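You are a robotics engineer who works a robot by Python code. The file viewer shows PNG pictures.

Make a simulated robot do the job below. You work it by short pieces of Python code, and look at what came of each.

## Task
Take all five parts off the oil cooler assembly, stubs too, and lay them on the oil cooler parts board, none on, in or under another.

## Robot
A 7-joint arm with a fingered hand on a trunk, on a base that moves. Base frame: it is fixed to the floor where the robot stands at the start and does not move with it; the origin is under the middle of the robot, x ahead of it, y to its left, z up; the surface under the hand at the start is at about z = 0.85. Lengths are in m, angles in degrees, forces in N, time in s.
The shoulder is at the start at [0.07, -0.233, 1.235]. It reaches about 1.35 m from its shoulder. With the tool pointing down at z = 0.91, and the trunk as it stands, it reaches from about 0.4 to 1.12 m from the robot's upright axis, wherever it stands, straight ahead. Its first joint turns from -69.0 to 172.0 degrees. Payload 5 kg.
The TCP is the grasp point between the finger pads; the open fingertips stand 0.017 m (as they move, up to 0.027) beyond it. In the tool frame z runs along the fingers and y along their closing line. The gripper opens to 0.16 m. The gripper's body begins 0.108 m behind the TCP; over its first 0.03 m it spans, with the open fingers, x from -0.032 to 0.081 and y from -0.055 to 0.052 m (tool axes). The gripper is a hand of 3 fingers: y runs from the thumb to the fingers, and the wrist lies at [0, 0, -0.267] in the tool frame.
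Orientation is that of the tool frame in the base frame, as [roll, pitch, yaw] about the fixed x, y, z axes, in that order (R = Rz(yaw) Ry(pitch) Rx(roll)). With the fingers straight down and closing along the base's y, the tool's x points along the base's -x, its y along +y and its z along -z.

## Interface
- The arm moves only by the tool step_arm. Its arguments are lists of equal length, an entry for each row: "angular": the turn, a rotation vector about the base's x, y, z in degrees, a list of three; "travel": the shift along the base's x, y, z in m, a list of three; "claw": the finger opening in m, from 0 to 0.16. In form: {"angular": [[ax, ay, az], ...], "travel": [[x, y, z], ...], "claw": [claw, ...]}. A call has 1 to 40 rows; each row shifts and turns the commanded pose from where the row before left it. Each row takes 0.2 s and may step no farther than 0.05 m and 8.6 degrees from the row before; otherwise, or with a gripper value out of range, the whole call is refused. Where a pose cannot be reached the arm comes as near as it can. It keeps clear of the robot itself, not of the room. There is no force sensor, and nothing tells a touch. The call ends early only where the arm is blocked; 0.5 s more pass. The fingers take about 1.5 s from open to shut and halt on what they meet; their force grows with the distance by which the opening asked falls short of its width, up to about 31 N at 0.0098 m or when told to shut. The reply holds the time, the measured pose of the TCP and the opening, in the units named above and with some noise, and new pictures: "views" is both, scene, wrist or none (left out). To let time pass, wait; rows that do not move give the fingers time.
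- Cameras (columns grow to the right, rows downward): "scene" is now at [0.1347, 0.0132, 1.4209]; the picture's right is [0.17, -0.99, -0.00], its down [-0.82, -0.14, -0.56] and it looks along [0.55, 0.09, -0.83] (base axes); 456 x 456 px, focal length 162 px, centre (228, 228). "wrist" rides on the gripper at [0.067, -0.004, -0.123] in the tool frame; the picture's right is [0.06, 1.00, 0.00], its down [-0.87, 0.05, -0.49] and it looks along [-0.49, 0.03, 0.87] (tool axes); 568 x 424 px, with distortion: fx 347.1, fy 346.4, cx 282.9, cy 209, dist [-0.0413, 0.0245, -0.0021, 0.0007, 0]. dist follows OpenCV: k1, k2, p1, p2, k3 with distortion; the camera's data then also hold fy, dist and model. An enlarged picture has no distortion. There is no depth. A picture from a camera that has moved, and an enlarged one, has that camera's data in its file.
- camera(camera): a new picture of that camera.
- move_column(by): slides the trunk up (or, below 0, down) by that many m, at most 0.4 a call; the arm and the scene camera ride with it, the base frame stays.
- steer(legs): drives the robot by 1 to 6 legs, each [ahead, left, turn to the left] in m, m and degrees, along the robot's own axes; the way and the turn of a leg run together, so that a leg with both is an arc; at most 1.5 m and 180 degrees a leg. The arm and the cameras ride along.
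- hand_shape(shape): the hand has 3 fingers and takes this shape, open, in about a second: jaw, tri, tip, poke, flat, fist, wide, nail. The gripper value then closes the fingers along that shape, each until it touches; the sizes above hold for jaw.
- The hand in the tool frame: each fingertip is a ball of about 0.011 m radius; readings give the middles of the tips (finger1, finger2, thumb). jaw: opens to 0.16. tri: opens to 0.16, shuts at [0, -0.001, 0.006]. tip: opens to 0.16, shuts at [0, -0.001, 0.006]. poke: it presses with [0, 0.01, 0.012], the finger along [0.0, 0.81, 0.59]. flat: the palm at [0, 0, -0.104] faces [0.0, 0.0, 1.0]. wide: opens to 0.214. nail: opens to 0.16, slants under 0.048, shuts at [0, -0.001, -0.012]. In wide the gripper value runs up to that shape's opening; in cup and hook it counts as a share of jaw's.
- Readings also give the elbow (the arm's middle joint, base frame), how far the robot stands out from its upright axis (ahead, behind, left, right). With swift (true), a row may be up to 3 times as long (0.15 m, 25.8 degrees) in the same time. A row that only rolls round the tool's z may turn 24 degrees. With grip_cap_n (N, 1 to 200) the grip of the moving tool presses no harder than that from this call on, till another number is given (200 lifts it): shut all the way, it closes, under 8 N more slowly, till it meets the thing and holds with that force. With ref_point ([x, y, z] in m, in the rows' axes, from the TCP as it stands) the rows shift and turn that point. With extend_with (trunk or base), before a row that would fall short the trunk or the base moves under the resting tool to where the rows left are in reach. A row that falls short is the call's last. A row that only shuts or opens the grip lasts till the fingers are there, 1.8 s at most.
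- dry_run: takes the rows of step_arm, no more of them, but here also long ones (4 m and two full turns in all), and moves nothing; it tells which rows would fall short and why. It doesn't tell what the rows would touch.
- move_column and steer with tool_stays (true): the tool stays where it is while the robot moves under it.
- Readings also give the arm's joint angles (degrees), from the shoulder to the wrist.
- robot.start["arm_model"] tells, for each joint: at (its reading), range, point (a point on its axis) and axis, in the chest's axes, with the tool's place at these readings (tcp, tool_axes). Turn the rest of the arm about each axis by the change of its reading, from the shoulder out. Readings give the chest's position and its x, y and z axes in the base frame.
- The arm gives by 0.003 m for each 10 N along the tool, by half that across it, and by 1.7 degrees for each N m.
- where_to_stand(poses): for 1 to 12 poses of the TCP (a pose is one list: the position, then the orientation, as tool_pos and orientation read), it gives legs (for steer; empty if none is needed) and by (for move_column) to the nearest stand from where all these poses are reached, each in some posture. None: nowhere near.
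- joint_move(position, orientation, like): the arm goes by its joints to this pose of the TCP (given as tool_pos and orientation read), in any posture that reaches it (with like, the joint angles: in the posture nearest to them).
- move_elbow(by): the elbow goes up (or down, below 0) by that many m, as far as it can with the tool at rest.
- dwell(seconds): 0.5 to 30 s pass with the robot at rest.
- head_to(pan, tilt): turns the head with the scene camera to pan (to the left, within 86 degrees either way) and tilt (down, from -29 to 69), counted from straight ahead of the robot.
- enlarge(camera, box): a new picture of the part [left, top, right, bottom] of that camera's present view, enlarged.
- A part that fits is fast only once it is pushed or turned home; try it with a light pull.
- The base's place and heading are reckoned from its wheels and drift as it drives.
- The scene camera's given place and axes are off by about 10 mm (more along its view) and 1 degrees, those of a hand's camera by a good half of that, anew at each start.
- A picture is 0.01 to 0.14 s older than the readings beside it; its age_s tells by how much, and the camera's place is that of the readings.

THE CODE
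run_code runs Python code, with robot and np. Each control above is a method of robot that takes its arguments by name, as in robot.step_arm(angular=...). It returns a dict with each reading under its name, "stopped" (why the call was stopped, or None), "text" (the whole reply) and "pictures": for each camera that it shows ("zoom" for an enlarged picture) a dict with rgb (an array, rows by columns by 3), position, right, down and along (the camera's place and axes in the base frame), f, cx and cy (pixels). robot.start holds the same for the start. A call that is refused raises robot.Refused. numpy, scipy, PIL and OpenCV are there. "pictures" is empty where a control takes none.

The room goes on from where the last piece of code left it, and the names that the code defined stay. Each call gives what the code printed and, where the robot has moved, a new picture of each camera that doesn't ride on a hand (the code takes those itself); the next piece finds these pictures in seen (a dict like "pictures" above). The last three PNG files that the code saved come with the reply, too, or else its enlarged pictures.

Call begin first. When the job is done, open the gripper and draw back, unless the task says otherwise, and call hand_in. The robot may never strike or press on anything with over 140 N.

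Request:
begin()

```text
The code runs in /workdir/runs/start0.
clock: 0.0
tool_pos: [0.6106, 0.3319, 1.1596]
orientation: [-179.9, -0.1, -180.0]
opening: 0.1596
shape: jaw
fingertips: [[0.0152, 0.09, 0.0075], [-0.0145, 0.0898, 0.0072], [0.0, -0.0923, 0.0047]]
joint angles: [122.7, -10.1, -93.8, 83.9, -83.7, 32.8, 94.8]
elbow: [0.5305, -0.097, 1.5295]
trunk travel left (down, up): [-0.625, 0.315]
robot x, y, heading: [0.0016, -0.0044, -0.1]
stands out: [0.665, 0.28, 0.434, 0.314]
chest position: [0.0057, -0.0006, 1.2343]
chest axes: [[1.0, 0.0, -0.0043], [0.0, 1.0, 0.0002], [0.0043, -0.0002, 1.0]]
head pan, tilt: [9.7, 55.9]
at 0 s; pictures: scene
```

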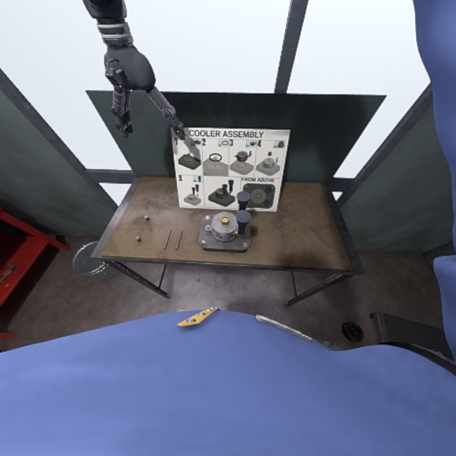

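```python
from PIL import Image
import json
print({k:v for k,v in robot.start.items() if k not in('pictures','text')})
def save(p,name,scale=1):
    im=Image.fromarray(np.asarray(p['rgb']).astype(np.uint8))
    if scale!=1: im=im.resize((int(im.width*scale),int(im.height*scale)),Image.LANCZOS)
    im.save(name)
r=robot.enlarge(camera='scene',box=[165,115,305,255]); z1=r['pictures']['zoom']; save(z1,'a.png')
print({k:v for k,v in z1.items() if k!='rgb'},z1['rgb'].shape)
r=robot.enlarge(camera='scene',box=[185,180,265,260]); z2=r['pictures']['zoom']; save(z2,'b.png')
r=robot.enlarge(camera='scene',box=[100,170,200,270]); z3=r['pictures']['zoom']; save(z3,'c.png')
```

```text
{'stopped': None, 'clock': 0.0, 'tool_pos': [0.6106, 0.3319, 1.1596], 'orientation': [-179.9, -0.1, -180.0], 'opening': 0.1596, 'shape': 'jaw', 'fingertips': [[0.0152, 0.09, 0.0075], [-0.0145, 0.0898, 0.0072], [0.0, -0.0923, 0.0047]], 'joint angles': [122.7, -10.1, -93.8, 83.9, -83.7, 32.8, 94.8], 'elbow': [0.5305, -0.097, 1.5295], 'trunk travel left (down, up)': [-0.625, 0.315], 'robot x, y, heading': [0.0016, -0.0044, -0.1], 'stands out': [0.665, 0.28, 0.434, 0.314], 'chest position': [0.0057, -0.0006, 1.2343], 'chest axes': [[1.0, 0.0, -0.0043], [0.0, 1.0, 0.0002], [0.0043, -0.0002, 1.0]], 'head pan, tilt': [9.7, 55.9], 'arm_model': {'at': [122.66, -10.11, -93.77, 83.9, -83.69, 32.78, 94.77], 'range': [[-66.0, 170.0], [-23.0, 147.0], [-147.0, 147.0], [2.0, 144.0], [-84.0, 84.0], [-115.0, 115.0], [-172.0, 172.0]], 'point': [[0.0647, -0.1451, 0.0008], [0.0647, -0.233, 0.0009], [0.2039, -0.2034, 0.091], [0.5246, -0.0974, 0.2956], [0.5464, 0.3275, 0.2768], [0.5978, 0.3317, 0.198], [0.5982, 0.3317, 0.143]], 'axis': [[0.0, -1.0, 0.0002], [0.5433, -0.0001, -0.8395], [0.8265, 0.1756, 0.5348], [-0.5518, 0.0648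, 0.8315], [0.8337, 0.0702, 0.5478], [-0.0834, 0.9965, -0.0009], [0.0077, -0.0002, -1.0]], 'slides': [False, False, False, False, False, False, False], 'tcp': [0.5998, 0.3317, -0.0687], 'tool_axes': [[-1.0, -0.0002, -0.0077], [-0.0002, 1.0, -0.0002], [0.0077, -0.0002, -1.0]]}}
{'position': array([0.1347, 0.0132, 1.4209]), 'right': array([ 1.682e-01, -9.858e-01, -9.000e-04]), 'down': array([-0.8184, -0.1391, -0.5576]), 'along': array([ 0.5495,  0.0945, -0.8301]), 'f': 529.3, 'cx': 205.2, 'cy': 368.1, 'age_s': 0.029} (456, 456, 3)
at 0 s; pictures: a.png, b.png, c.png
```

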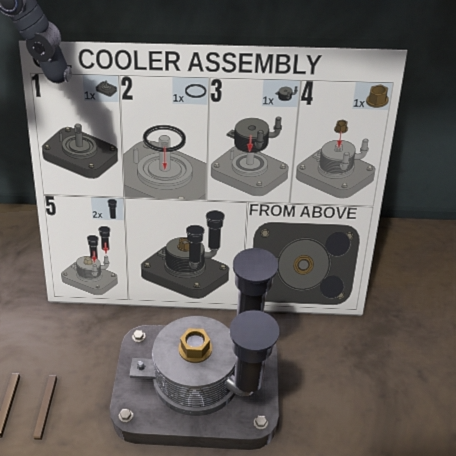

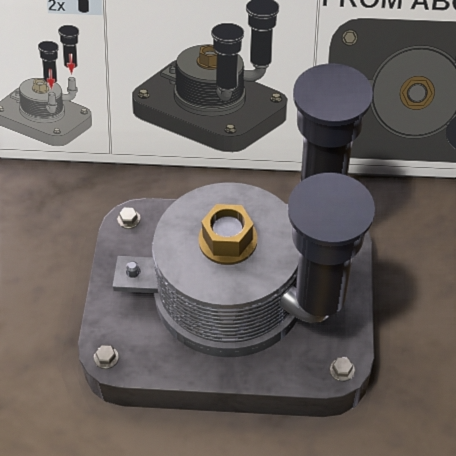

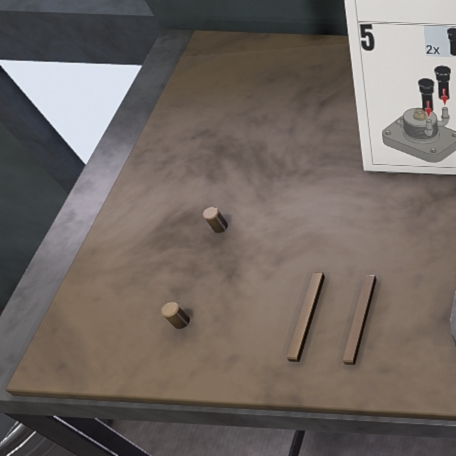

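```python
r=robot.enlarge(camera='scene',box=[170,130,236,196]); save(r['pictures']['zoom'],'a.png',2)
r=robot.enlarge(camera='scene',box=[222,130,292,200]); save(r['pictures']['zoom'],'b.png',2)
r=robot.enlarge(camera='scene',box=[80,80,380,380]); save(r['pictures']['zoom'],'c.png',2)
```

```text
at 0 s; pictures: a.png, b.png, c.png
```

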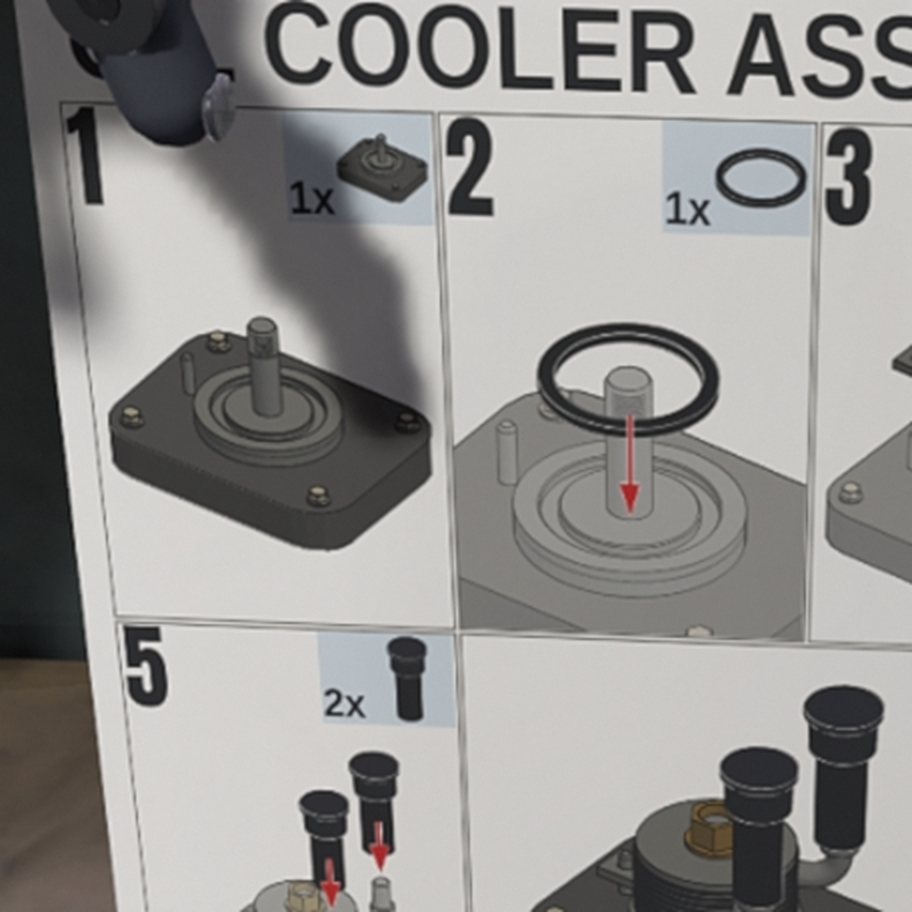

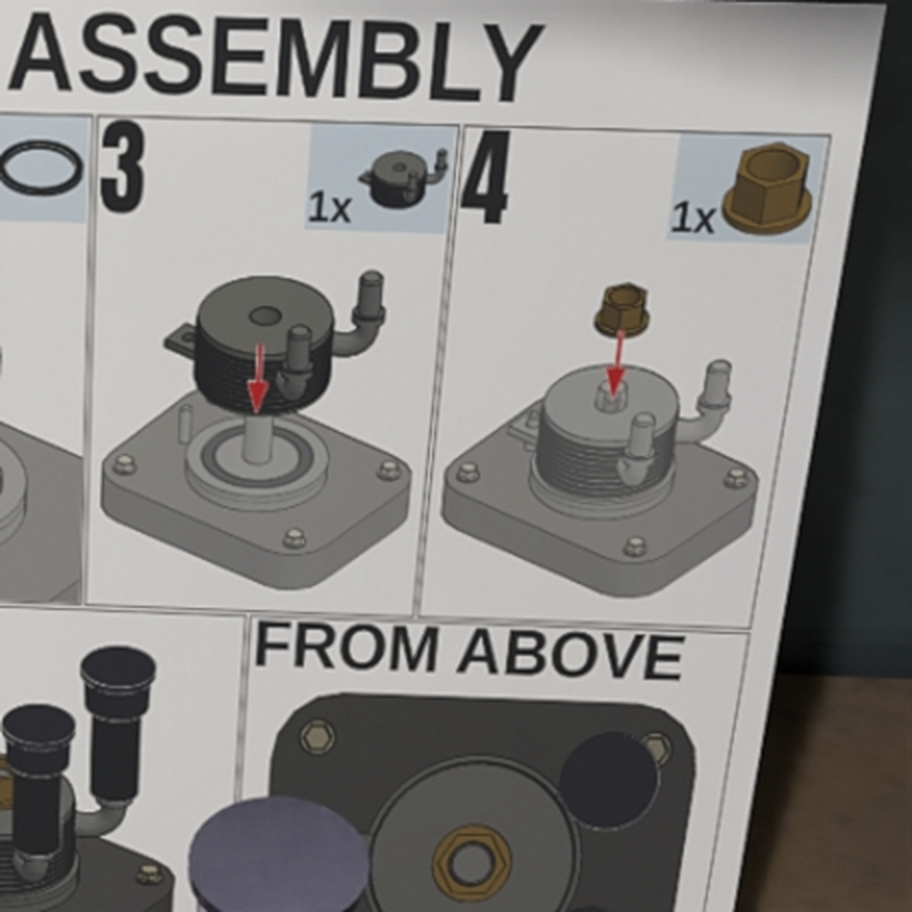

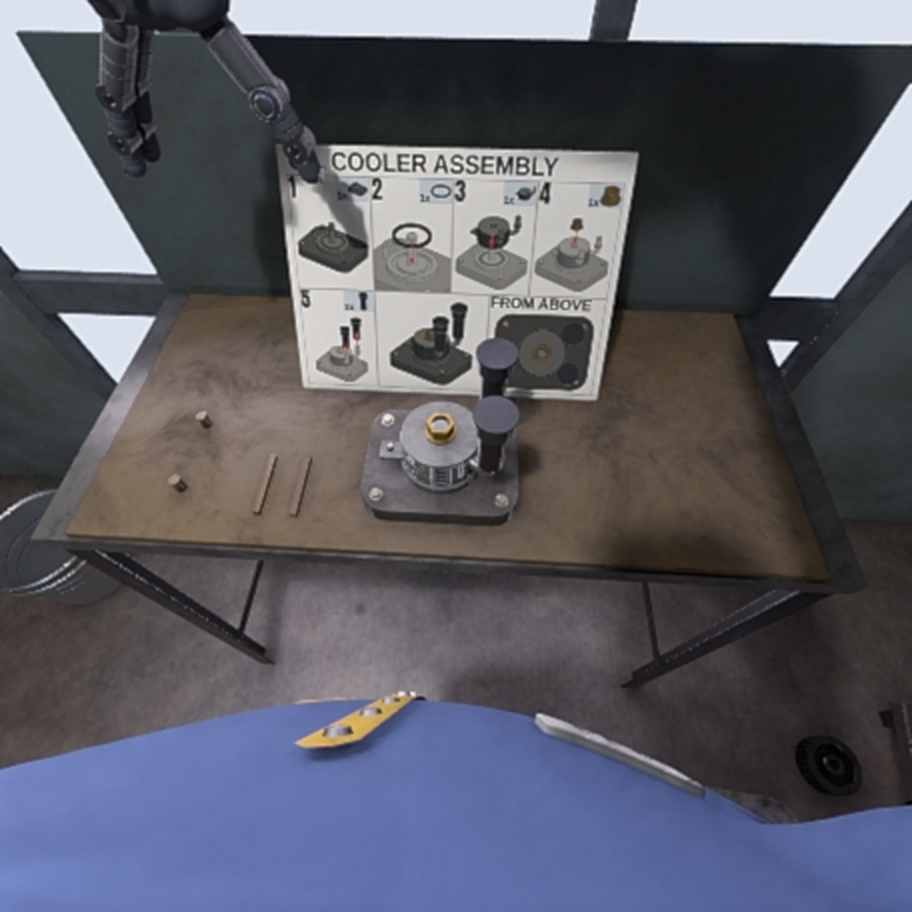

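```python
import cv2
from scipy.spatial.transform import Rotation as Rot
def ray(p,u,v):
    if 'dist' in p and p.get('dist') is not None:
        K=np.array([[p['f'],0,p['cx']],[0,p.get('fy',p['f']),p['cy']],[0,0,1.]])
        x,y=cv2.undistortPoints(np.array([[[u,v]]],float),K,np.array(p['dist'],float))[0,0]
    else:
        x=(u-p['cx'])/p['f']; y=(v-p['cy'])/p.get('fy',p['f'])
    d=np.array(p['along'])+x*np.array(p['right'])+y*np.array(p['down'])
    return np.array(p['position']),d/np.linalg.norm(d)
def onz(p,u,v,z):
    o,d=ray(p,u,v); return o+d*(z-o[2])/d[2]
def proj(p,X):
    X=np.atleast_2d(X)-np.array(p['position'])
    c=np.stack([X@np.array(p['right']),X@np.array(p['down']),X@np.array(p['along'])],1)
    K=np.array([[p['f'],0,p['cx']],[0,p.get('fy',p['f']),p['cy']],[0,0,1.]])
    d=np.array(p['dist'],float) if p.get('dist') is not None else np.zeros(5)
    return cv2.projectPoints(c,np.zeros(3),np.zeros(3),K,d)[0][:,0]
def tri(obs):
    A=np.zeros((3,3));b=np.zeros(3)
    for p,u,v in obs:
        o,d=ray(p,u,v); M=np.eye(3)-np.outer(d,d);A+=M;b+=M@o
    X=np.linalg.solve(A,b)
    return X,[np.round(proj(p,X)[0]-[u,v],1) for p,u,v in obs]
np.set_printoptions(precision=4,suppress=True)
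s0=robot.start['pictures']['scene']
for n,(u,v) in dict(fl=(102,256),fr=(352,270),bl=(142,177),br=(320,183),peg1=(147,220),peg2=(139,241),r1a=(170,230),r1b=(165,249),r2a=(181.5,231),r2b=(176.5,250),sign_l=(179,207),sign_r=(277,211),base_fl=(202,249),base_fr=(248,252)).items():
    print(n,onz(s0,u,v,0.85))
r=robot.camera(camera='wrist'); w0=r['pictures']['wrist']; save(w0,'a.png',1.5)
print({k:v for k,v in w0.items() if k!='rgb'}); print(r.keys())
```

```text
fl [0.3062 0.5282 0.85  ]
fr [ 0.4078 -0.393   0.85  ]
bl [0.7603 0.5887 0.85  ]
br [ 0.8704 -0.3457  0.85  ]
peg1 [0.4948 0.435  0.85  ]
peg2 [0.3906 0.4202 0.85  ]
r1a [0.4618 0.3166 0.85  ]
r1b [0.3743 0.3036 0.85  ]
r2a [0.4651 0.2674 0.85  ]
r2b [0.3777 0.2579 0.85  ]
sign_l [0.5902 0.3219 0.85  ]
sign_r [ 0.6419 -0.126   0.85  ]
base_fl [0.3985 0.1615 0.85  ]
base_fr [ 0.4158 -0.0164  0.85  ]
{'position': array([0.5445, 0.3279, 1.284 ]), 'right': array([-0.0616,  0.9981, -0.0009]), 'down': array([0.8704, 0.0542, 0.4893]), 'along': array([ 0.4884,  0.0294, -0.8721]), 'f': 347.1, 'cx': 282.9, 'cy': 209.0, 'fy': 346.4, 'dist': array([-0.0413,  0.0245, -0.0021,  0.0007,  0.    ]), 'model': 'radial', 'age_s': 0.049}
dict_keys(['stopped', 'text', 'taken', 'pictures'])
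at 0 s; pictures: a.png
```

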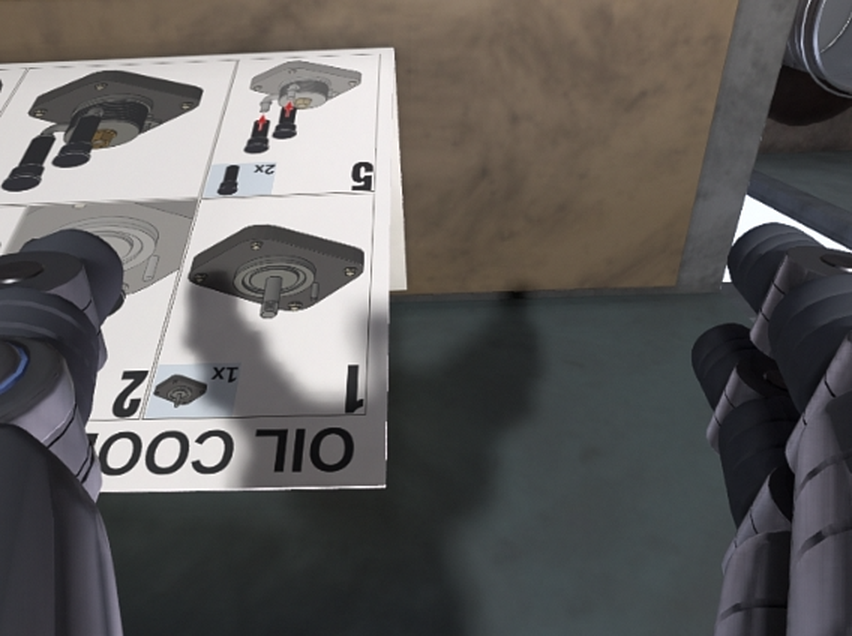

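```python
print(tri([(s0,171.5,127.5),(w0,386/1.5,488/1.5)]))
print(tri([(s0,179.5,207),(w0,394/1.5,48/1.5)]))
ST={'r':robot.start,'claw':0.16}
def RM(o): return Rot.from_euler('xyz',o,degrees=True)
def Rdown(yaw): return Rot.from_euler('z',yaw,degrees=True)*RM([180,0,180])
def cur(): return np.array(ST['r']['tool_pos']),RM(ST['r']['orientation'])
def show(r):
    print('t',r.get('clock'),'pos',r['tool_pos'],'ori',r['orientation'],'open',r['opening'],'q',r['joint angles'],'stopped',r['stopped'])
def upd(r,quiet=False):
    if 'tool_pos' in r:
        ST['r']=r
        if not quiet: show(r)
    return r
def rows(p0,R0,p1,R1,step=0.03,ang=6):
    d=np.array(p1)-p0; rv=(R1*R0.inv()).as_rotvec(degrees=True)
    n=max(1,int(np.ceil(max(np.linalg.norm(d)/step,np.linalg.norm(rv)/ang))))
    return [list(map(float,rv/n))]*n,[list(map(float,d/n))]*n
def go(p=None,R=None,claw=None,step=0.03,ang=6,views='none',dry=False,quiet=False,**kw):
    p0,R0=cur()
    p=p0 if p is None else np.array(p,float); R=R0 if R is None else R
    A,T=rows(p0,R0,p,R,step,ang)
    c=ST['claw'] if claw is None else claw
    if dry:
        r=robot.dry_run(angular=A[:40],travel=T[:40],claw=[c]*len(A[:40])); print(r['text']); return r
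    ST['claw']=c
    for i in range(0,len(A),40):
        a,t=A[i:i+40],T[i:i+40]
        r=robot.step_arm(angular=a,travel=t,claw=[c]*len(a),views=views,**kw)
        upd(r,quiet)
        if r['stopped']: print('STOPPED',r['text']); break
    return r
def rel(d=(0,0,0),rv=(0,0,0),n=1,claw=None,views='none',quiet=False,**kw):
    c=ST['claw'] if claw is None else claw; ST['claw']=c
    r=robot.step_arm(angular=[[float(x)/n for x in rv]]*n,travel=[[float(x)/n for x in d]]*n,claw=[c]*n,views=views,**kw)
    upd(r,quiet)
    if r['stopped']: print('STOPPED',r['text'])
    return r
def wrist(name=None,scale=1.5):
    p=robot.camera(camera='wrist')['pictures']['wrist']
    if name: save(p,name,scale)
    return p
def zoom(cam,box,name=None,scale=1):
    p=robot.enlarge(camera=cam,box=[int(b) for b in box])['pictures']['zoom']
    if name: save(p,name,scale)
    return p
go([0.45,0.33,1.18],Rdown(0),dry=True)
go([0.42,0.08,1.18],Rdown(0),dry=True)
go([0.39,0.42,0.9],Rdown(0),dry=True)
print(robot.where_to_stand(poses=[[0.47,0.08,0.93,180,0,180],[0.47,0.08,0.93,180,0,90],[0.47,0.08,0.93,180,0,-90],[0.4,0.42,0.9,180,0,180]])['text'])
```

```text
(array([0.7149, 0.3205, 1.1354]), [array([-0.5,  0.9]), array([-3.2,  5.2])])
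(array([0.5625, 0.3048, 0.8824]), [array([-0.7,  0.3]), array([-2.6,  2. ])])
every row is in reach
fingertips at the last pose, as now bent (base frame): [[0.433, 0.42, 1.175], [0.463, 0.42, 1.175], [0.448, 0.238, 1.176]]
every row is in reach
fingertips at the last pose, as now bent (base frame): [[0.403, 0.17, 1.175], [0.433, 0.17, 1.175], [0.418, -0.012, 1.177]]
would fall short: row 12 (row 12: joint 2, 5 at its end (1 is at the shoulder); short by 0.009 m and 0.0 degrees; the last pose is in reach with the trunk moved by -0.1 m; with extend_with the robot looks for a place from which the rows are in reach)
fingertips at the last pose, as now bent (base frame): [[0.373, 0.509, 0.895], [0.403, 0.509, 0.895], [0.388, 0.327, 0.897]]
legs: []
by: -0.1
at 0 s; pictures: scene
```

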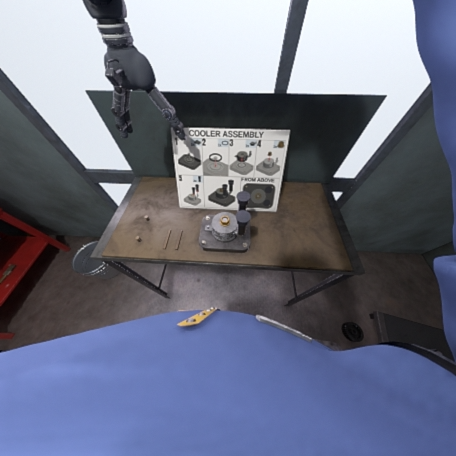

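```python
go([0.45,0.33,1.18],Rdown(0))
V={}
V['a']=wrist('a.png')
go([0.42,0.08,1.16],Rdown(0))
V['b']=wrist('b.png')
```

```text
t 1.9 pos [0.4489, 0.3277, 1.1802] ori [-179.9, 0.0, -180.0] open 0.1597 q [133.2, -9.0, -91.3, 102.3, -70.1, 39.2, 117.9] stopped None
t 4.9 pos [0.4184, 0.0807, 1.1625] ori [179.9, 0.2, -180.0] open 0.1597 q [131.5, 15.3, -88.9, 131.1, -69.9, 37.1, 123.0] stopped None
at 5 s; pictures: scene, a.png, b.png
```

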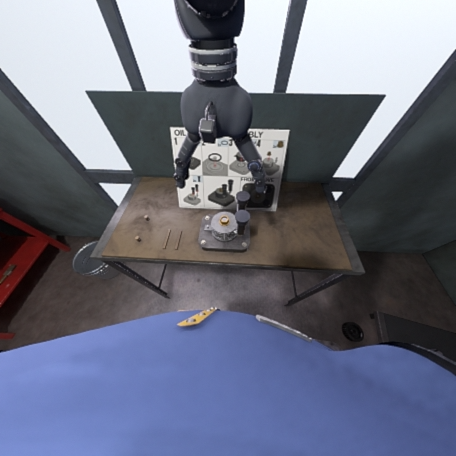

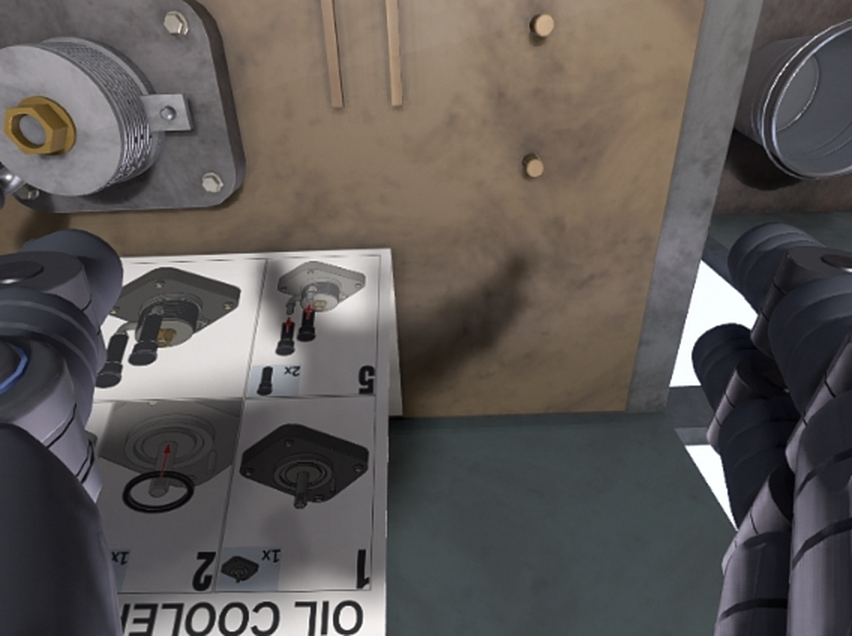

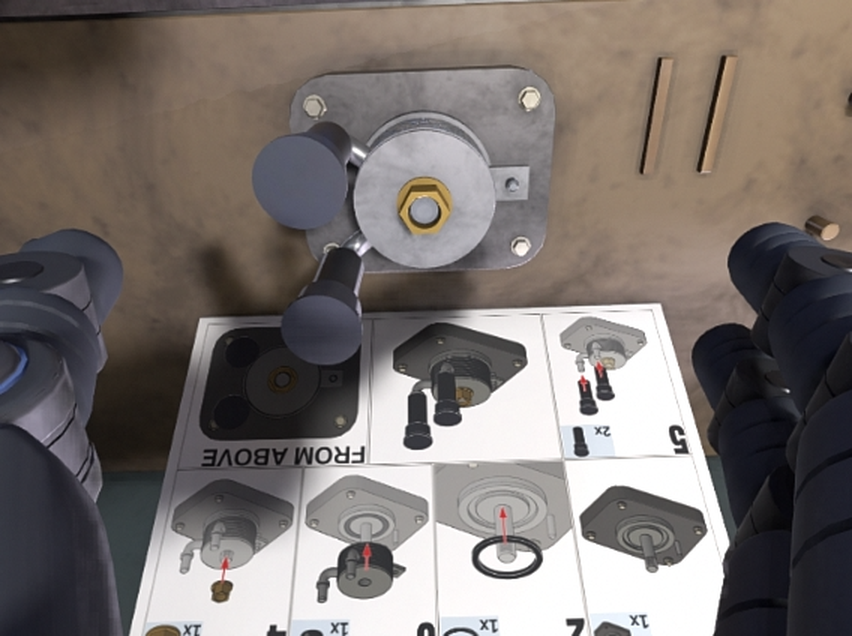

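```python
upd(robot.dwell(seconds=1))
V['b']=wrist('a.png',2)
go([0.42,-0.04,1.16],Rdown(0)); upd(robot.dwell(seconds=0.5))
V['c']=wrist('b.png',2)
go([0.44,0.18,1.12],Rdown(0)); upd(robot.dwell(seconds=0.5))
V['d']=wrist('c.png',2)
```

```text
t 5.9 pos [0.4184, 0.0805, 1.1624] ori [179.9, 0.2, -180.0] open 0.1597 q [131.5, 15.3, -88.9, 131.1, -69.8, 37.2, 123.0] stopped None
t 7.5 pos [0.4202, -0.0378, 1.159] ori [179.9, 0.1, -180.0] open 0.1597 q [135.6, 28.8, -93.8, 139.5, -68.8, 39.1, 116.8] stopped None
t 8.0 pos [0.4207, -0.0392, 1.1594] ori [179.9, 0.2, -180.0] open 0.1597 q [135.7, 28.9, -93.8, 139.5, -68.8, 39.1, 116.8] stopped None
t 10.6 pos [0.4388, 0.1811, 1.1194] ori [179.9, -0.3, 180.0] open 0.1597 q [130.5, 4.3, -94.6, 122.3, -64.7, 32.6, 124.0] stopped None
t 11.1 pos [0.4389, 0.1807, 1.1195] ori [179.8, -0.2, 180.0] open 0.1597 q [130.5, 4.3, -94.6, 122.3, -64.7, 32.6, 123.9] stopped None
at 11 s; pictures: scene, a.png, b.png, c.png
```

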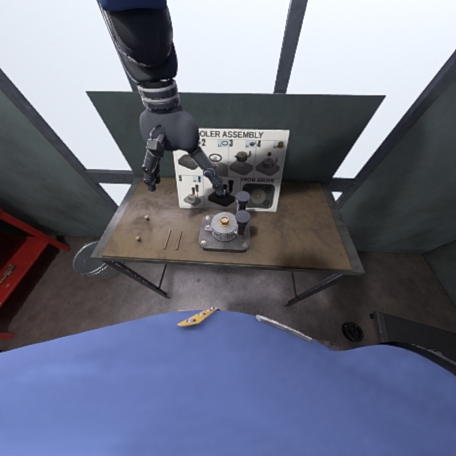

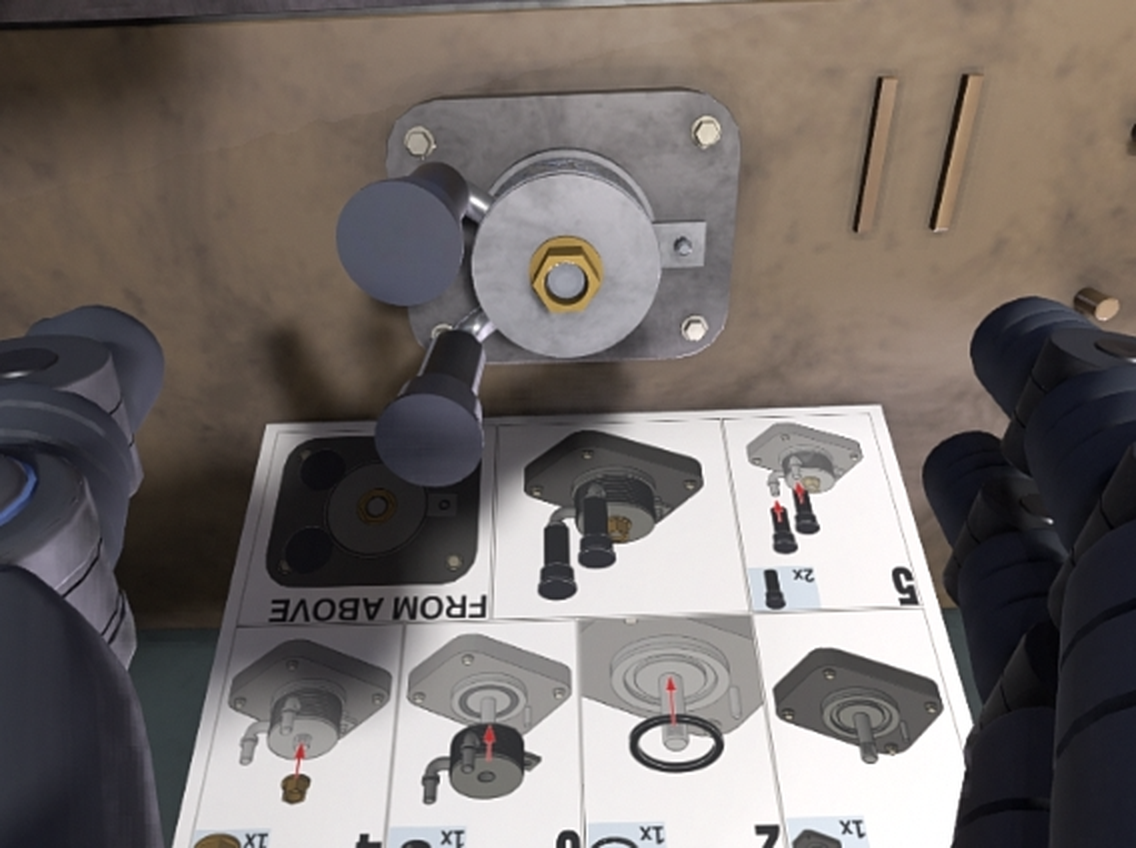

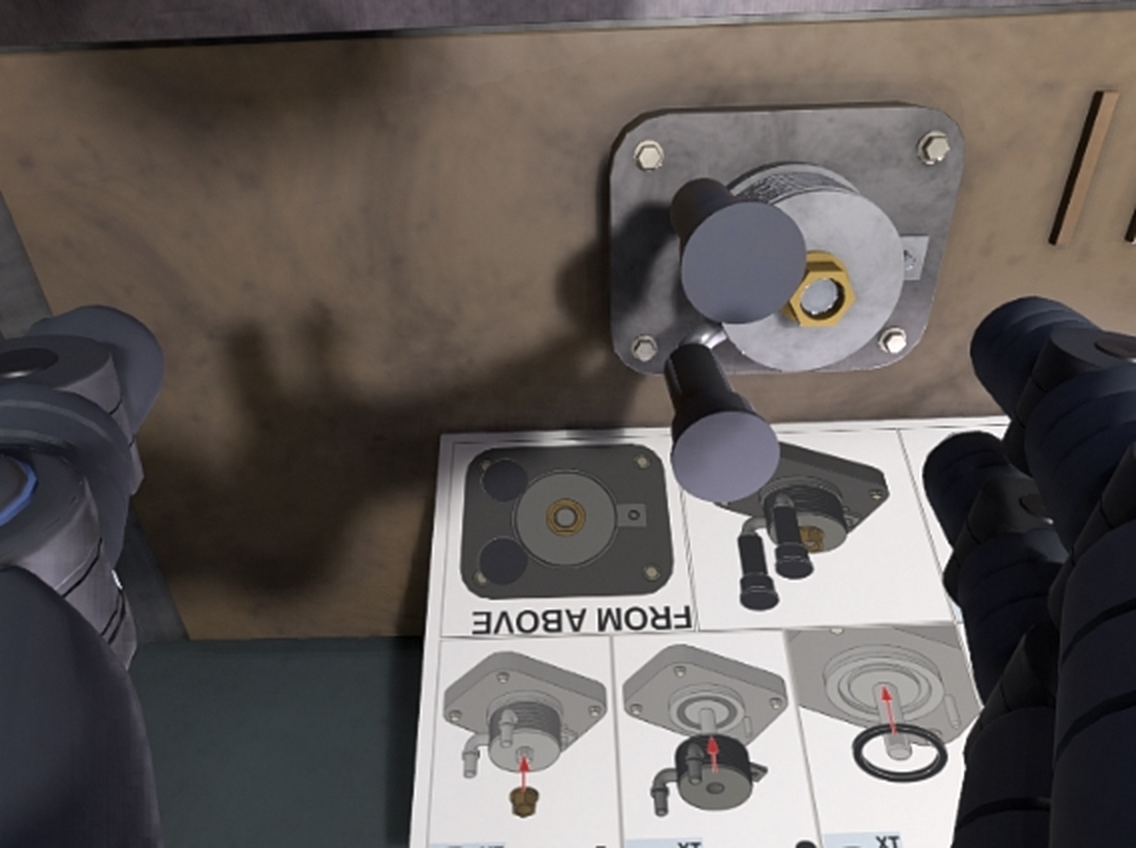

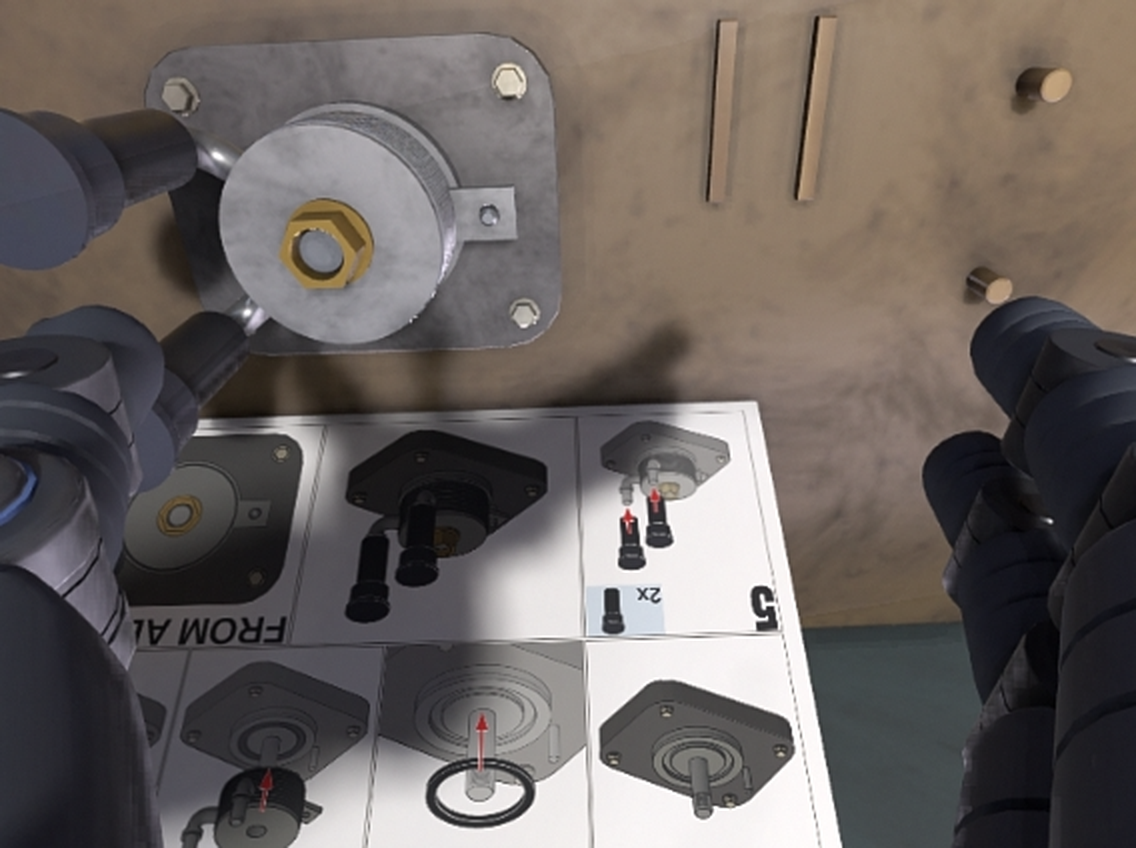

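```python
r=robot.head_to(pan=86,tilt=50); save(r['pictures']['scene'],'a.png',1.5)
r=robot.head_to(pan=-86,tilt=50); save(r['pictures']['scene'],'b.png',1.5)
upd(robot.head_to(pan=9,tilt=50))
```

```text
t 18.1 pos [0.4407, 0.1817, 1.1204] ori [179.9, -0.2, 180.0] open 0.1597 q [130.5, 4.3, -94.7, 122.2, -64.7, 32.7, 123.8] stopped None
at 18 s; pictures: scene, a.png, b.png
```

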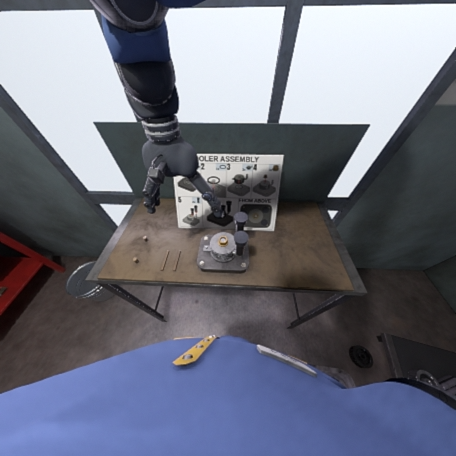

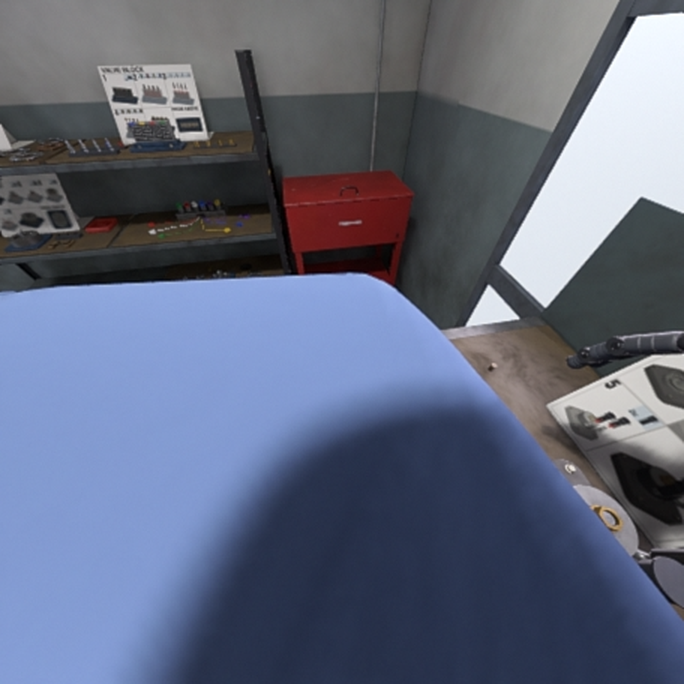

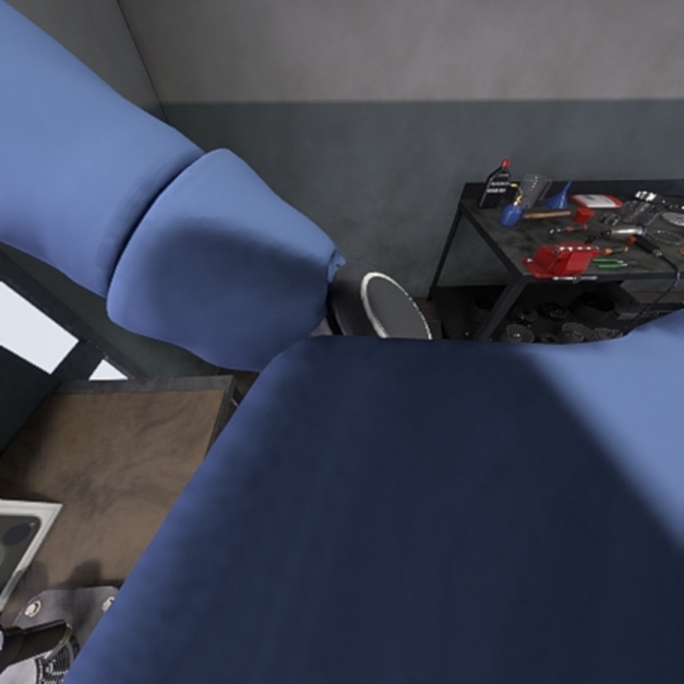

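```python
r=upd(robot.steer(legs=[[-0.14,0,0]])); print(r['text'])
upd(robot.head_to(pan=7,tilt=45))
go([0.42,0.08,1.14],Rdown(0)); upd(robot.dwell(seconds=0.5))
for p,y in [([0.5,-0.2,0.92],0),([0.39,0.42,0.9],0),([0.47,0.08,0.95],0),([0.47,0.08,0.95],170)]:
    go(p,Rdown(y),dry=True)
```

```text
t 20.1 pos [0.3012, 0.1798, 1.121] ori [179.9, -0.3, 180.0] open 0.1597 q [130.5, 4.3, -94.7, 122.2, -64.7, 32.6, 123.8] stopped None
clock: 20.1
tool_pos: [0.3012, 0.1798, 1.121]
orientation: [179.9, -0.3, 180.0]
opening: 0.1597
shape: jaw
fingertips: [[0.015, 0.0904, 0.0054], [-0.0145, 0.0906, 0.0056], [0.0, -0.0923, 0.0047]]
joint angles: [130.5, 4.3, -94.7, 122.2, -64.7, 32.6, 123.8]
elbow: [0.3608, -0.2383, 1.5979]
trunk travel left (down, up): [-0.626, 0.314]
robot x, y, heading: [-0.1407, -0.0003, -0.1]
stands out: [0.604, 0.28, 0.284, 0.325]
chest position: [-0.1346, -0.0019, 1.2351]
chest axes: [[1.0, -0.0005, -0.0038], [0.0005, 1.0, 0.0013], [0.0038, -0.0013, 1.0]]
head pan, tilt: [8.9, 49.9]
t 21.1 pos [0.301, 0.1798, 1.1213] ori [179.9, -0.2, 179.9] open 0.1597 q [130.5, 4.3, -94.7, 122.2, -64.7, 32.7, 123.8] stopped None
t 22.8 pos [0.4202, 0.0809, 1.1384] ori [179.9, 0.0, -179.9] open 0.1597 q [131.6, 14.8, -103.5, 118.0, -67.9, 34.1, 105.1] stopped None
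t 23.3 pos [0.4205, 0.0808, 1.138] ori [180.0, 0.1, -180.0] open 0.1597 q [131.6, 14.8, -103.5, 118.0, -68.0, 34.0, 105.1] stopped None
every row is in reach
fingertips at the last pose, as now bent (base frame): [[0.484, -0.11, 0.914], [0.514, -0.11, 0.914], [0.499, -0.292, 0.915]]
every row is in reach
fingertips at the last pose, as now bent (base frame): [[0.374, 0.509, 0.895], [0.404, 0.509, 0.895], [0.389, 0.327, 0.896]]
every row is in reach
fingertips at the last pose, as now bent (base frame): [[0.454, 0.17, 0.944], [0.484, 0.17, 0.944], [0.47, -0.012, 0.945]]
every row is in reach
fingertips at the last pose, as now bent (base frame): [[0.468, -0.011, 0.944], [0.439, -0.006, 0.944], [0.485, 0.171, 0.945]]
at 23 s; pictures: scene
```

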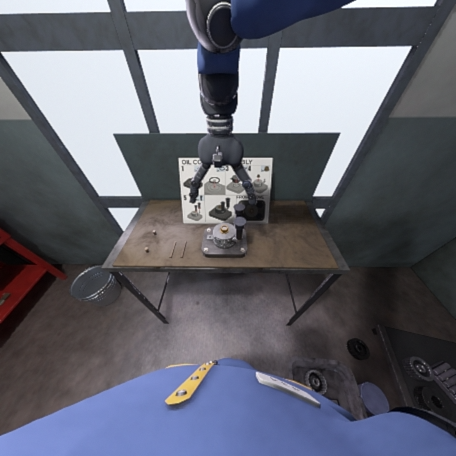

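```python
C=[]
def shot(p,yaw,R=None):
    go(p,Rdown(yaw) if R is None else R,quiet=True,ang=8); upd(robot.dwell(seconds=0.6))
    w=wrist(); w['tcp']=np.array(ST['r']['tool_pos']); w['R']=RM(ST['r']['orientation']); C.append(w); return w
shot([0.42,0.08,1.14],0)
shot([0.44,0.02,1.14],45)
shot([0.47,0.0,1.14],90)
shot([0.50,0.06,1.16],150)
shot([0.50,0.13,1.15],210)
shot([0.46,0.16,1.14],260)
def mosaic(ps,name,cols=2):
    ims=[np.asarray(p['rgb']).astype(np.uint8) for p in ps]
    while len(ims)%cols: ims.append(np.zeros_like(ims[0]))
    Image.fromarray(np.vstack([np.hstack(ims[i:i+cols]) for i in range(0,len(ims),cols)])).save(name)
mosaic(C,'a.png')
```

```text
t 24.3 pos [0.4194, 0.08, 1.1403] ori [180.0, 0.1, -180.0] open 0.1597 q [131.8, 14.9, -103.5, 118.0, -68.1, 34.1, 105.0] stopped None
t 27.2 pos [0.4389, 0.0198, 1.1397] ori [179.8, -0.3, -135.0] open 0.1597 q [135.2, 19.6, -109.7, 119.7, -65.4, 35.1, 55.3] stopped None
t 30.1 pos [0.4721, 0.0004, 1.1399] ori [-179.7, -0.1, -89.9] open 0.1597 q [137.7, 19.7, -115.4, 117.4, -62.5, 35.5, 6.2] stopped None
t 32.7 pos [0.4993, 0.0591, 1.1604] ori [179.7, 0.1, -30.0] open 0.1597 q [140.9, 11.8, -119.7, 109.9, -56.3, 41.0, -52.8] stopped None
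t 35.4 pos [0.5002, 0.1323, 1.1484] ori [-179.9, 0.1, 30.1] open 0.1597 q [143.9, 3.0, -124.4, 106.2, -44.9, 43.8, -105.7] stopped None
t 37.7 pos [0.4613, 0.1595, 1.1412] ori [180.0, -0.1, 79.8] open 0.1597 q [148.5, -1.1, -126.8, 109.5, -34.7, 43.9, -146.7] stopped None
at 38 s; pictures: scene, a.png
```

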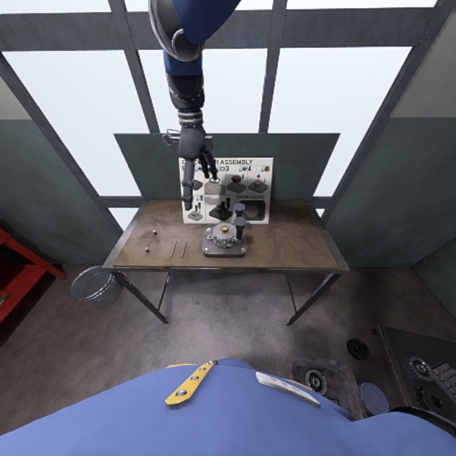

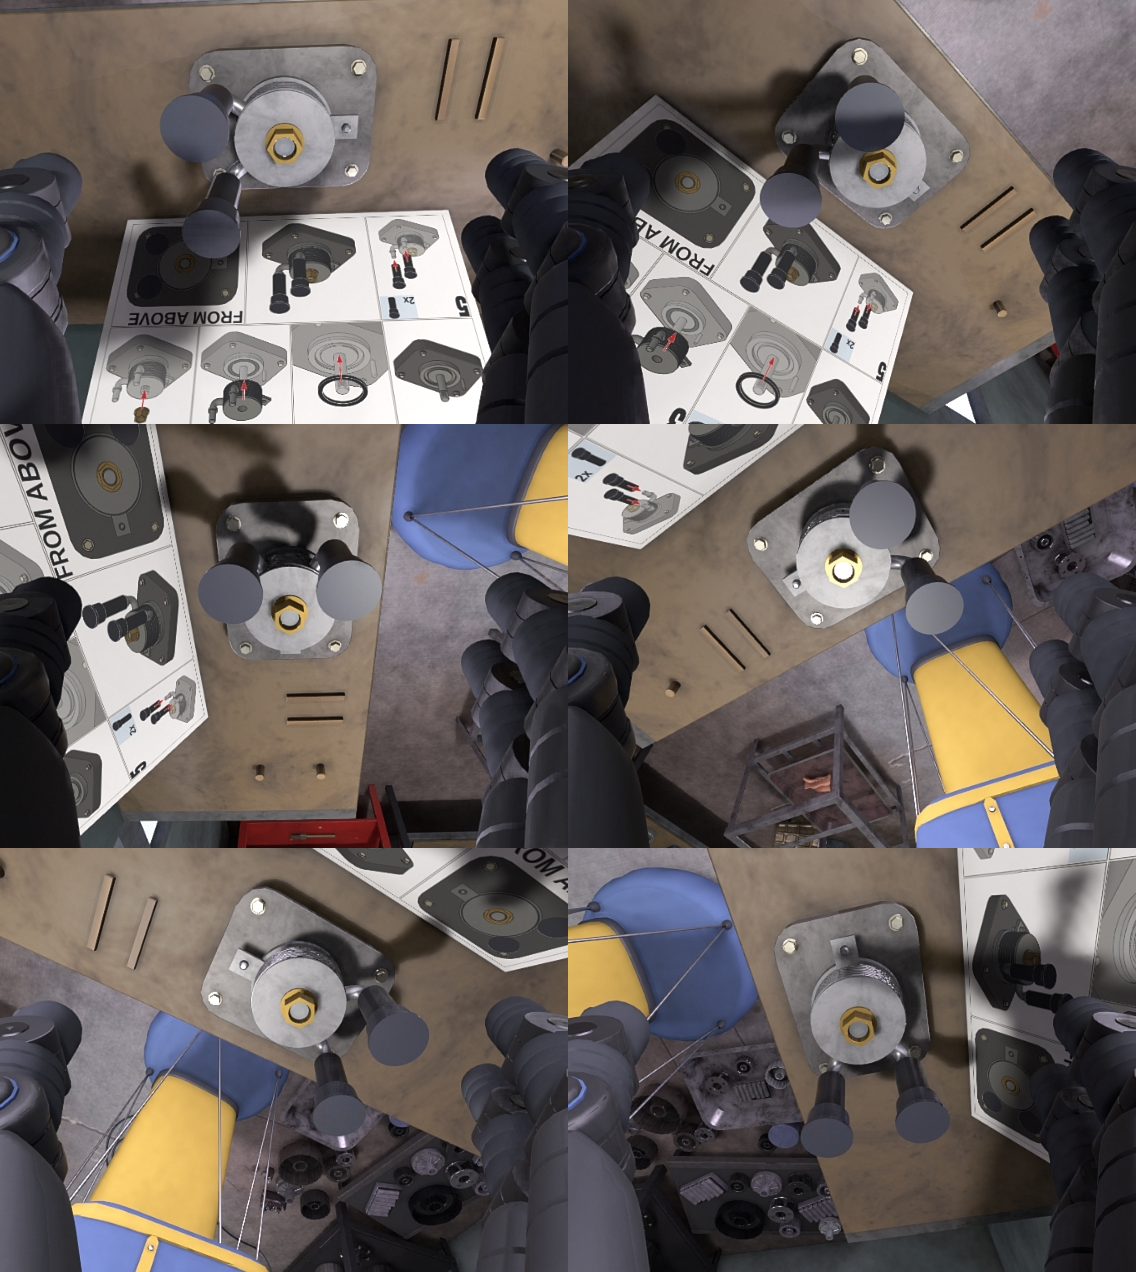

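```python
from scipy.optimize import least_squares
off=[(0,0),(568,0),(0,424),(568,424),(0,848),(568,848)]
OB=[dict(FR=(207,73),FL=(358,68),BL=(352,171),stud=(285,148),pin=(346,128),capN=(195,128),capF=(211,233)),
dict(FR=(860,56),FL=(957,156),BL=(885,219),BR=(789,137),stud=(879,171),capN=(870,116),capF=(791,199),peg1=(1001,312)),
dict(FR=(341,520),BR=(233,522),FL=(334,647),BL=(245,649),stud=(290,616),capN=(350,591),capF=(230,593),peg1=(260,776)),
dict(BR=(877,465),FR=(927,555),FL=(817,619),BL=(761,545),stud=(843,572),pin=(796,584),capF=(882,513),capN=(935,605),peg1=(670,692)),
dict(BL=(258,906),FL=(214,999),BR=(381,973),stud=(299,1012),pin=(245,965),capF=(398,1039),capN=(340,1114)),
dict(FL=(790,946),BL=(896,922),stud=(857,1033),pin=(846,950),capN=(827,1137),capF=(922,1123))]
OB=[{k:(u-o[0],v-o[1]) for k,(u,v) in d.items()} for d,o in zip(OB,off)]
names=sorted({k for d in OB for k in d})
def corr(p,c):
    M=np.stack([p['right'],p['down'],p['along']],1)
    U,_,Vt=np.linalg.svd(M); M=U@Vt
    M2=M@Rot.from_rotvec(c[3:]).as_matrix()
    q=dict(p); q['position']=np.array(p['position'])+M@c[:3]; q['right'],q['down'],q['along']=M2.T
    return q
X0=np.array([tri([(C[i],*OB[i][n]) for i in range(6) if n in OB[i]])[0] for n in names])
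def res(x):
    c=x[:6];X=x[6:].reshape(-1,3);o=[]
    for i in range(6):
        q=corr(C[i],c)
        for n,uv in OB[i].items(): o+=list(proj(q,X[names.index(n)])[0]-uv)
    return np.r_[o,c[:3]/0.005*0.7,c[3:]/0.01*0.7]
x0=np.r_[np.zeros(6),X0.ravel()]
print('before',np.sqrt(np.mean(res(x0)**2)))
s=least_squares(res,x0); print('after',np.sqrt(np.mean(s.fun**2)),s.x[:3],np.degrees(s.x[3:6]))
print(np.sqrt(np.diag(np.linalg.inv(s.jac.T@s.jac)))[:9]*0.7)
CAL=s.x[:6]
for n,X in zip(names,s.x[6:].reshape(-1,3)): print(n,X)
P=dict(zip(names,s.x[6:].reshape(-1,3)))
```

```text
before 3.3751320119552273
after 3.0306707549510397 [-0.0024 -0.0035 -0.0133] [-1.9254  0.5834  0.4994]
[0.0009 0.0027 0.0043 0.0038 0.003  0.0042 0.0006 0.0006 0.0057]
BL [0.5078 0.1664 0.9152]
BR [0.5219 0.0161 0.9083]
FL [0.3977 0.1562 0.9145]
FR [0.4106 0.0058 0.9106]
capF [0.5073 0.0295 1.049 ]
capN [0.4228 0.0216 1.0484]
peg1 [0.4592 0.2738 1.0311]
pin [0.4546 0.149  0.9289]
stud [0.4591 0.0851 0.979 ]
at 38 s; pictures: none, as the robot has not moved
```

```python
OB[3].pop('peg1')
X0=np.array([tri([(C[i],*OB[i][n]) for i in range(6) if n in OB[i]])[0] for n in names])
x0=np.r_[np.zeros(6),X0.ravel()]
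print('before',np.sqrt(np.mean(res(x0)**2)))
s=least_squares(res,x0); print('after',np.sqrt(np.mean(s.fun**2)),s.x[:3],np.degrees(s.x[3:6]))
print(np.sqrt(np.diag(np.linalg.inv(s.jac.T@s.jac)))[:9]*0.7)
CAL=s.x[:6]
P=dict(zip(names,s.x[6:].reshape(-1,3)))
for n in names: print(n,P[n])
for i in range(6): print(i,{n:tuple(np.round(proj(corr(C[i],CAL),P[n])[0]-uv,1).tolist()) for n,uv in OB[i].items()})
```

```text
before 1.125065764266091
after 0.7498256787520109 [0.0015 0.0076 0.0025] [ 0.9108 -0.1589  0.6338]
[0.0008 0.0027 0.0043 0.0042 0.0028 0.0042 0.0006 0.0007 0.0058]
BL [0.5086 0.1662 0.8964]
BR [0.5225 0.0155 0.8914]
FL [0.3981 0.1568 0.8963]
FR [0.4106 0.0057 0.8947]
capF [0.5046 0.0321 1.045 ]
capN [0.4248 0.0253 1.0442]
peg1 [0.4855 0.4099 0.8883]
pin [0.455  0.1489 0.9152]
stud [0.4593 0.0852 0.9703]
0 {'FR': (-0.2, -0.1), 'FL': (0.3, -0.1), 'BL': (-0.3, 0.2), 'stud': (-1.2, -0.9), 'pin': (-0.2, 0.8), 'capN': (-0.1, 0.0), 'capF': (-0.1, 0.5)}
1 {'FR': (-0.4, 0.6), 'FL': (-0.0, 0.9), 'BL': (1.3, 0.6), 'BR': (0.4, 0.3), 'stud': (0.6, 0.9), 'capN': (0.2, 1.0), 'capF': (0.3, 1.0), 'peg1': (-0.0, -0.1)}
2 {'FR': (0.4, -0.7), 'BR': (0.5, 0.2), 'FL': (1.1, -0.7), 'BL': (0.5, -0.5), 'stud': (0.4, 1.8), 'capN': (-1.2, -2.4), 'capF': (0.8, -0.9), 'peg1': (-0.0, 0.1)}
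3 {'BR': (-0.1, -1.4), 'FR': (-0.7, 0.5), 'FL': (-0.3, -0.2), 'BL': (-0.4, -1.1), 'stud': (1.4, -1.2), 'pin': (0.4, -0.8), 'capF': (0.6, 0.8), 'capN': (-0.8, 1.4)}
4 {'BL': (-0.4, -0.5), 'FL': (0.4, -0.6), 'BR': (-0.5, 0.7), 'stud': (0.7, 0.2), 'pin': (-1.1, -0.8), 'capF': (0.8, -0.7), 'capN': (-0.7, 0.5)}
5 {'FL': (-0.3, 0.4), 'BL': (-0.5, 0.9), 'stud': (0.5, -1.4), 'pin': (-1.2, 0.8), 'capN': (-0.7, 0.4), 'capF': (-0.0, -0.6)}
at 38 s; pictures: none, as the robot has not moved
```

```python
go([0.46,0.12,1.16],Rdown(130),ang=8); go([0.46,0.08,1.16],Rdown(0),ang=8)
def Rx(a): return Rot.from_euler('x',a,degrees=True)
def Ry(a): return Rot.from_euler('y',a,degrees=True)
shot([0.48,0.08,1.14],0,Ry(25)*Rdown(0))
shot([0.41,-0.03,1.16],0,Rx(25)*Rdown(0))
shot([0.41,0.19,1.13],0,Rx(-25)*Rdown(0))
shot([0.32,0.08,1.06],0,Ry(-25)*Rdown(0))
def mark(p,pts,scale=1,color=(255,0,0)):
    im=np.ascontiguousarray(np.asarray(p['rgb']).astype(np.uint8))
    if scale!=1: im=cv2.resize(im,None,fx=scale,fy=scale,interpolation=cv2.INTER_CUBIC)
    for uv in proj(p,pts):
        if np.abs(uv).max()<3000: cv2.circle(im,tuple(np.round((uv+0.5)*scale-0.5).astype(int).tolist()),1,color,-1)
    return {'rgb':im}
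mosaic([mark(corr(c,CAL),np.array(list(P.values()))) for c in C[6:]],'a.png')
```

```text
t 41.6 pos [0.459, 0.1197, 1.1601] ori [-179.9, 0.2, -50.2] open 0.1597 q [138.7, 8.7, -112.6, 110.6, -58.4, 39.7, -26.3] stopped None
t 45.6 pos [0.4588, 0.0808, 1.1591] ori [180.0, -0.2, -179.6] open 0.1597 q [132.4, 14.3, -105.3, 112.4, -69.7, 36.1, 98.8] stopped None
t 48.0 pos [0.4812, 0.0797, 1.1412] ori [179.9, -24.7, 179.6] open 0.1597 q [128.6, 9.3, -115.3, 96.6, -70.6, 60.1, 83.9] stopped None
t 50.4 pos [0.4095, -0.0308, 1.1595] ori [155.3, -0.2, 179.9] open 0.1597 q [130.4, 43.2, -104.6, 130.8, -53.1, 29.3, 100.5] stopped None
t 54.4 pos [0.411, 0.1917, 1.1316] ori [-155.1, 0.0, -179.9] open 0.1597 q [136.8, -14.5, -110.0, 96.6, -83.8, 47.8, 94.0] stopped None
t 56.8 pos [0.3188, 0.0786, 1.0589] ori [180.0, 24.8, -179.9] open 0.1597 q [139.3, 2.2, -103.3, 142.3, -63.6, 5.7, 138.6] stopped None
at 57 s; pictures: scene, a.png
```

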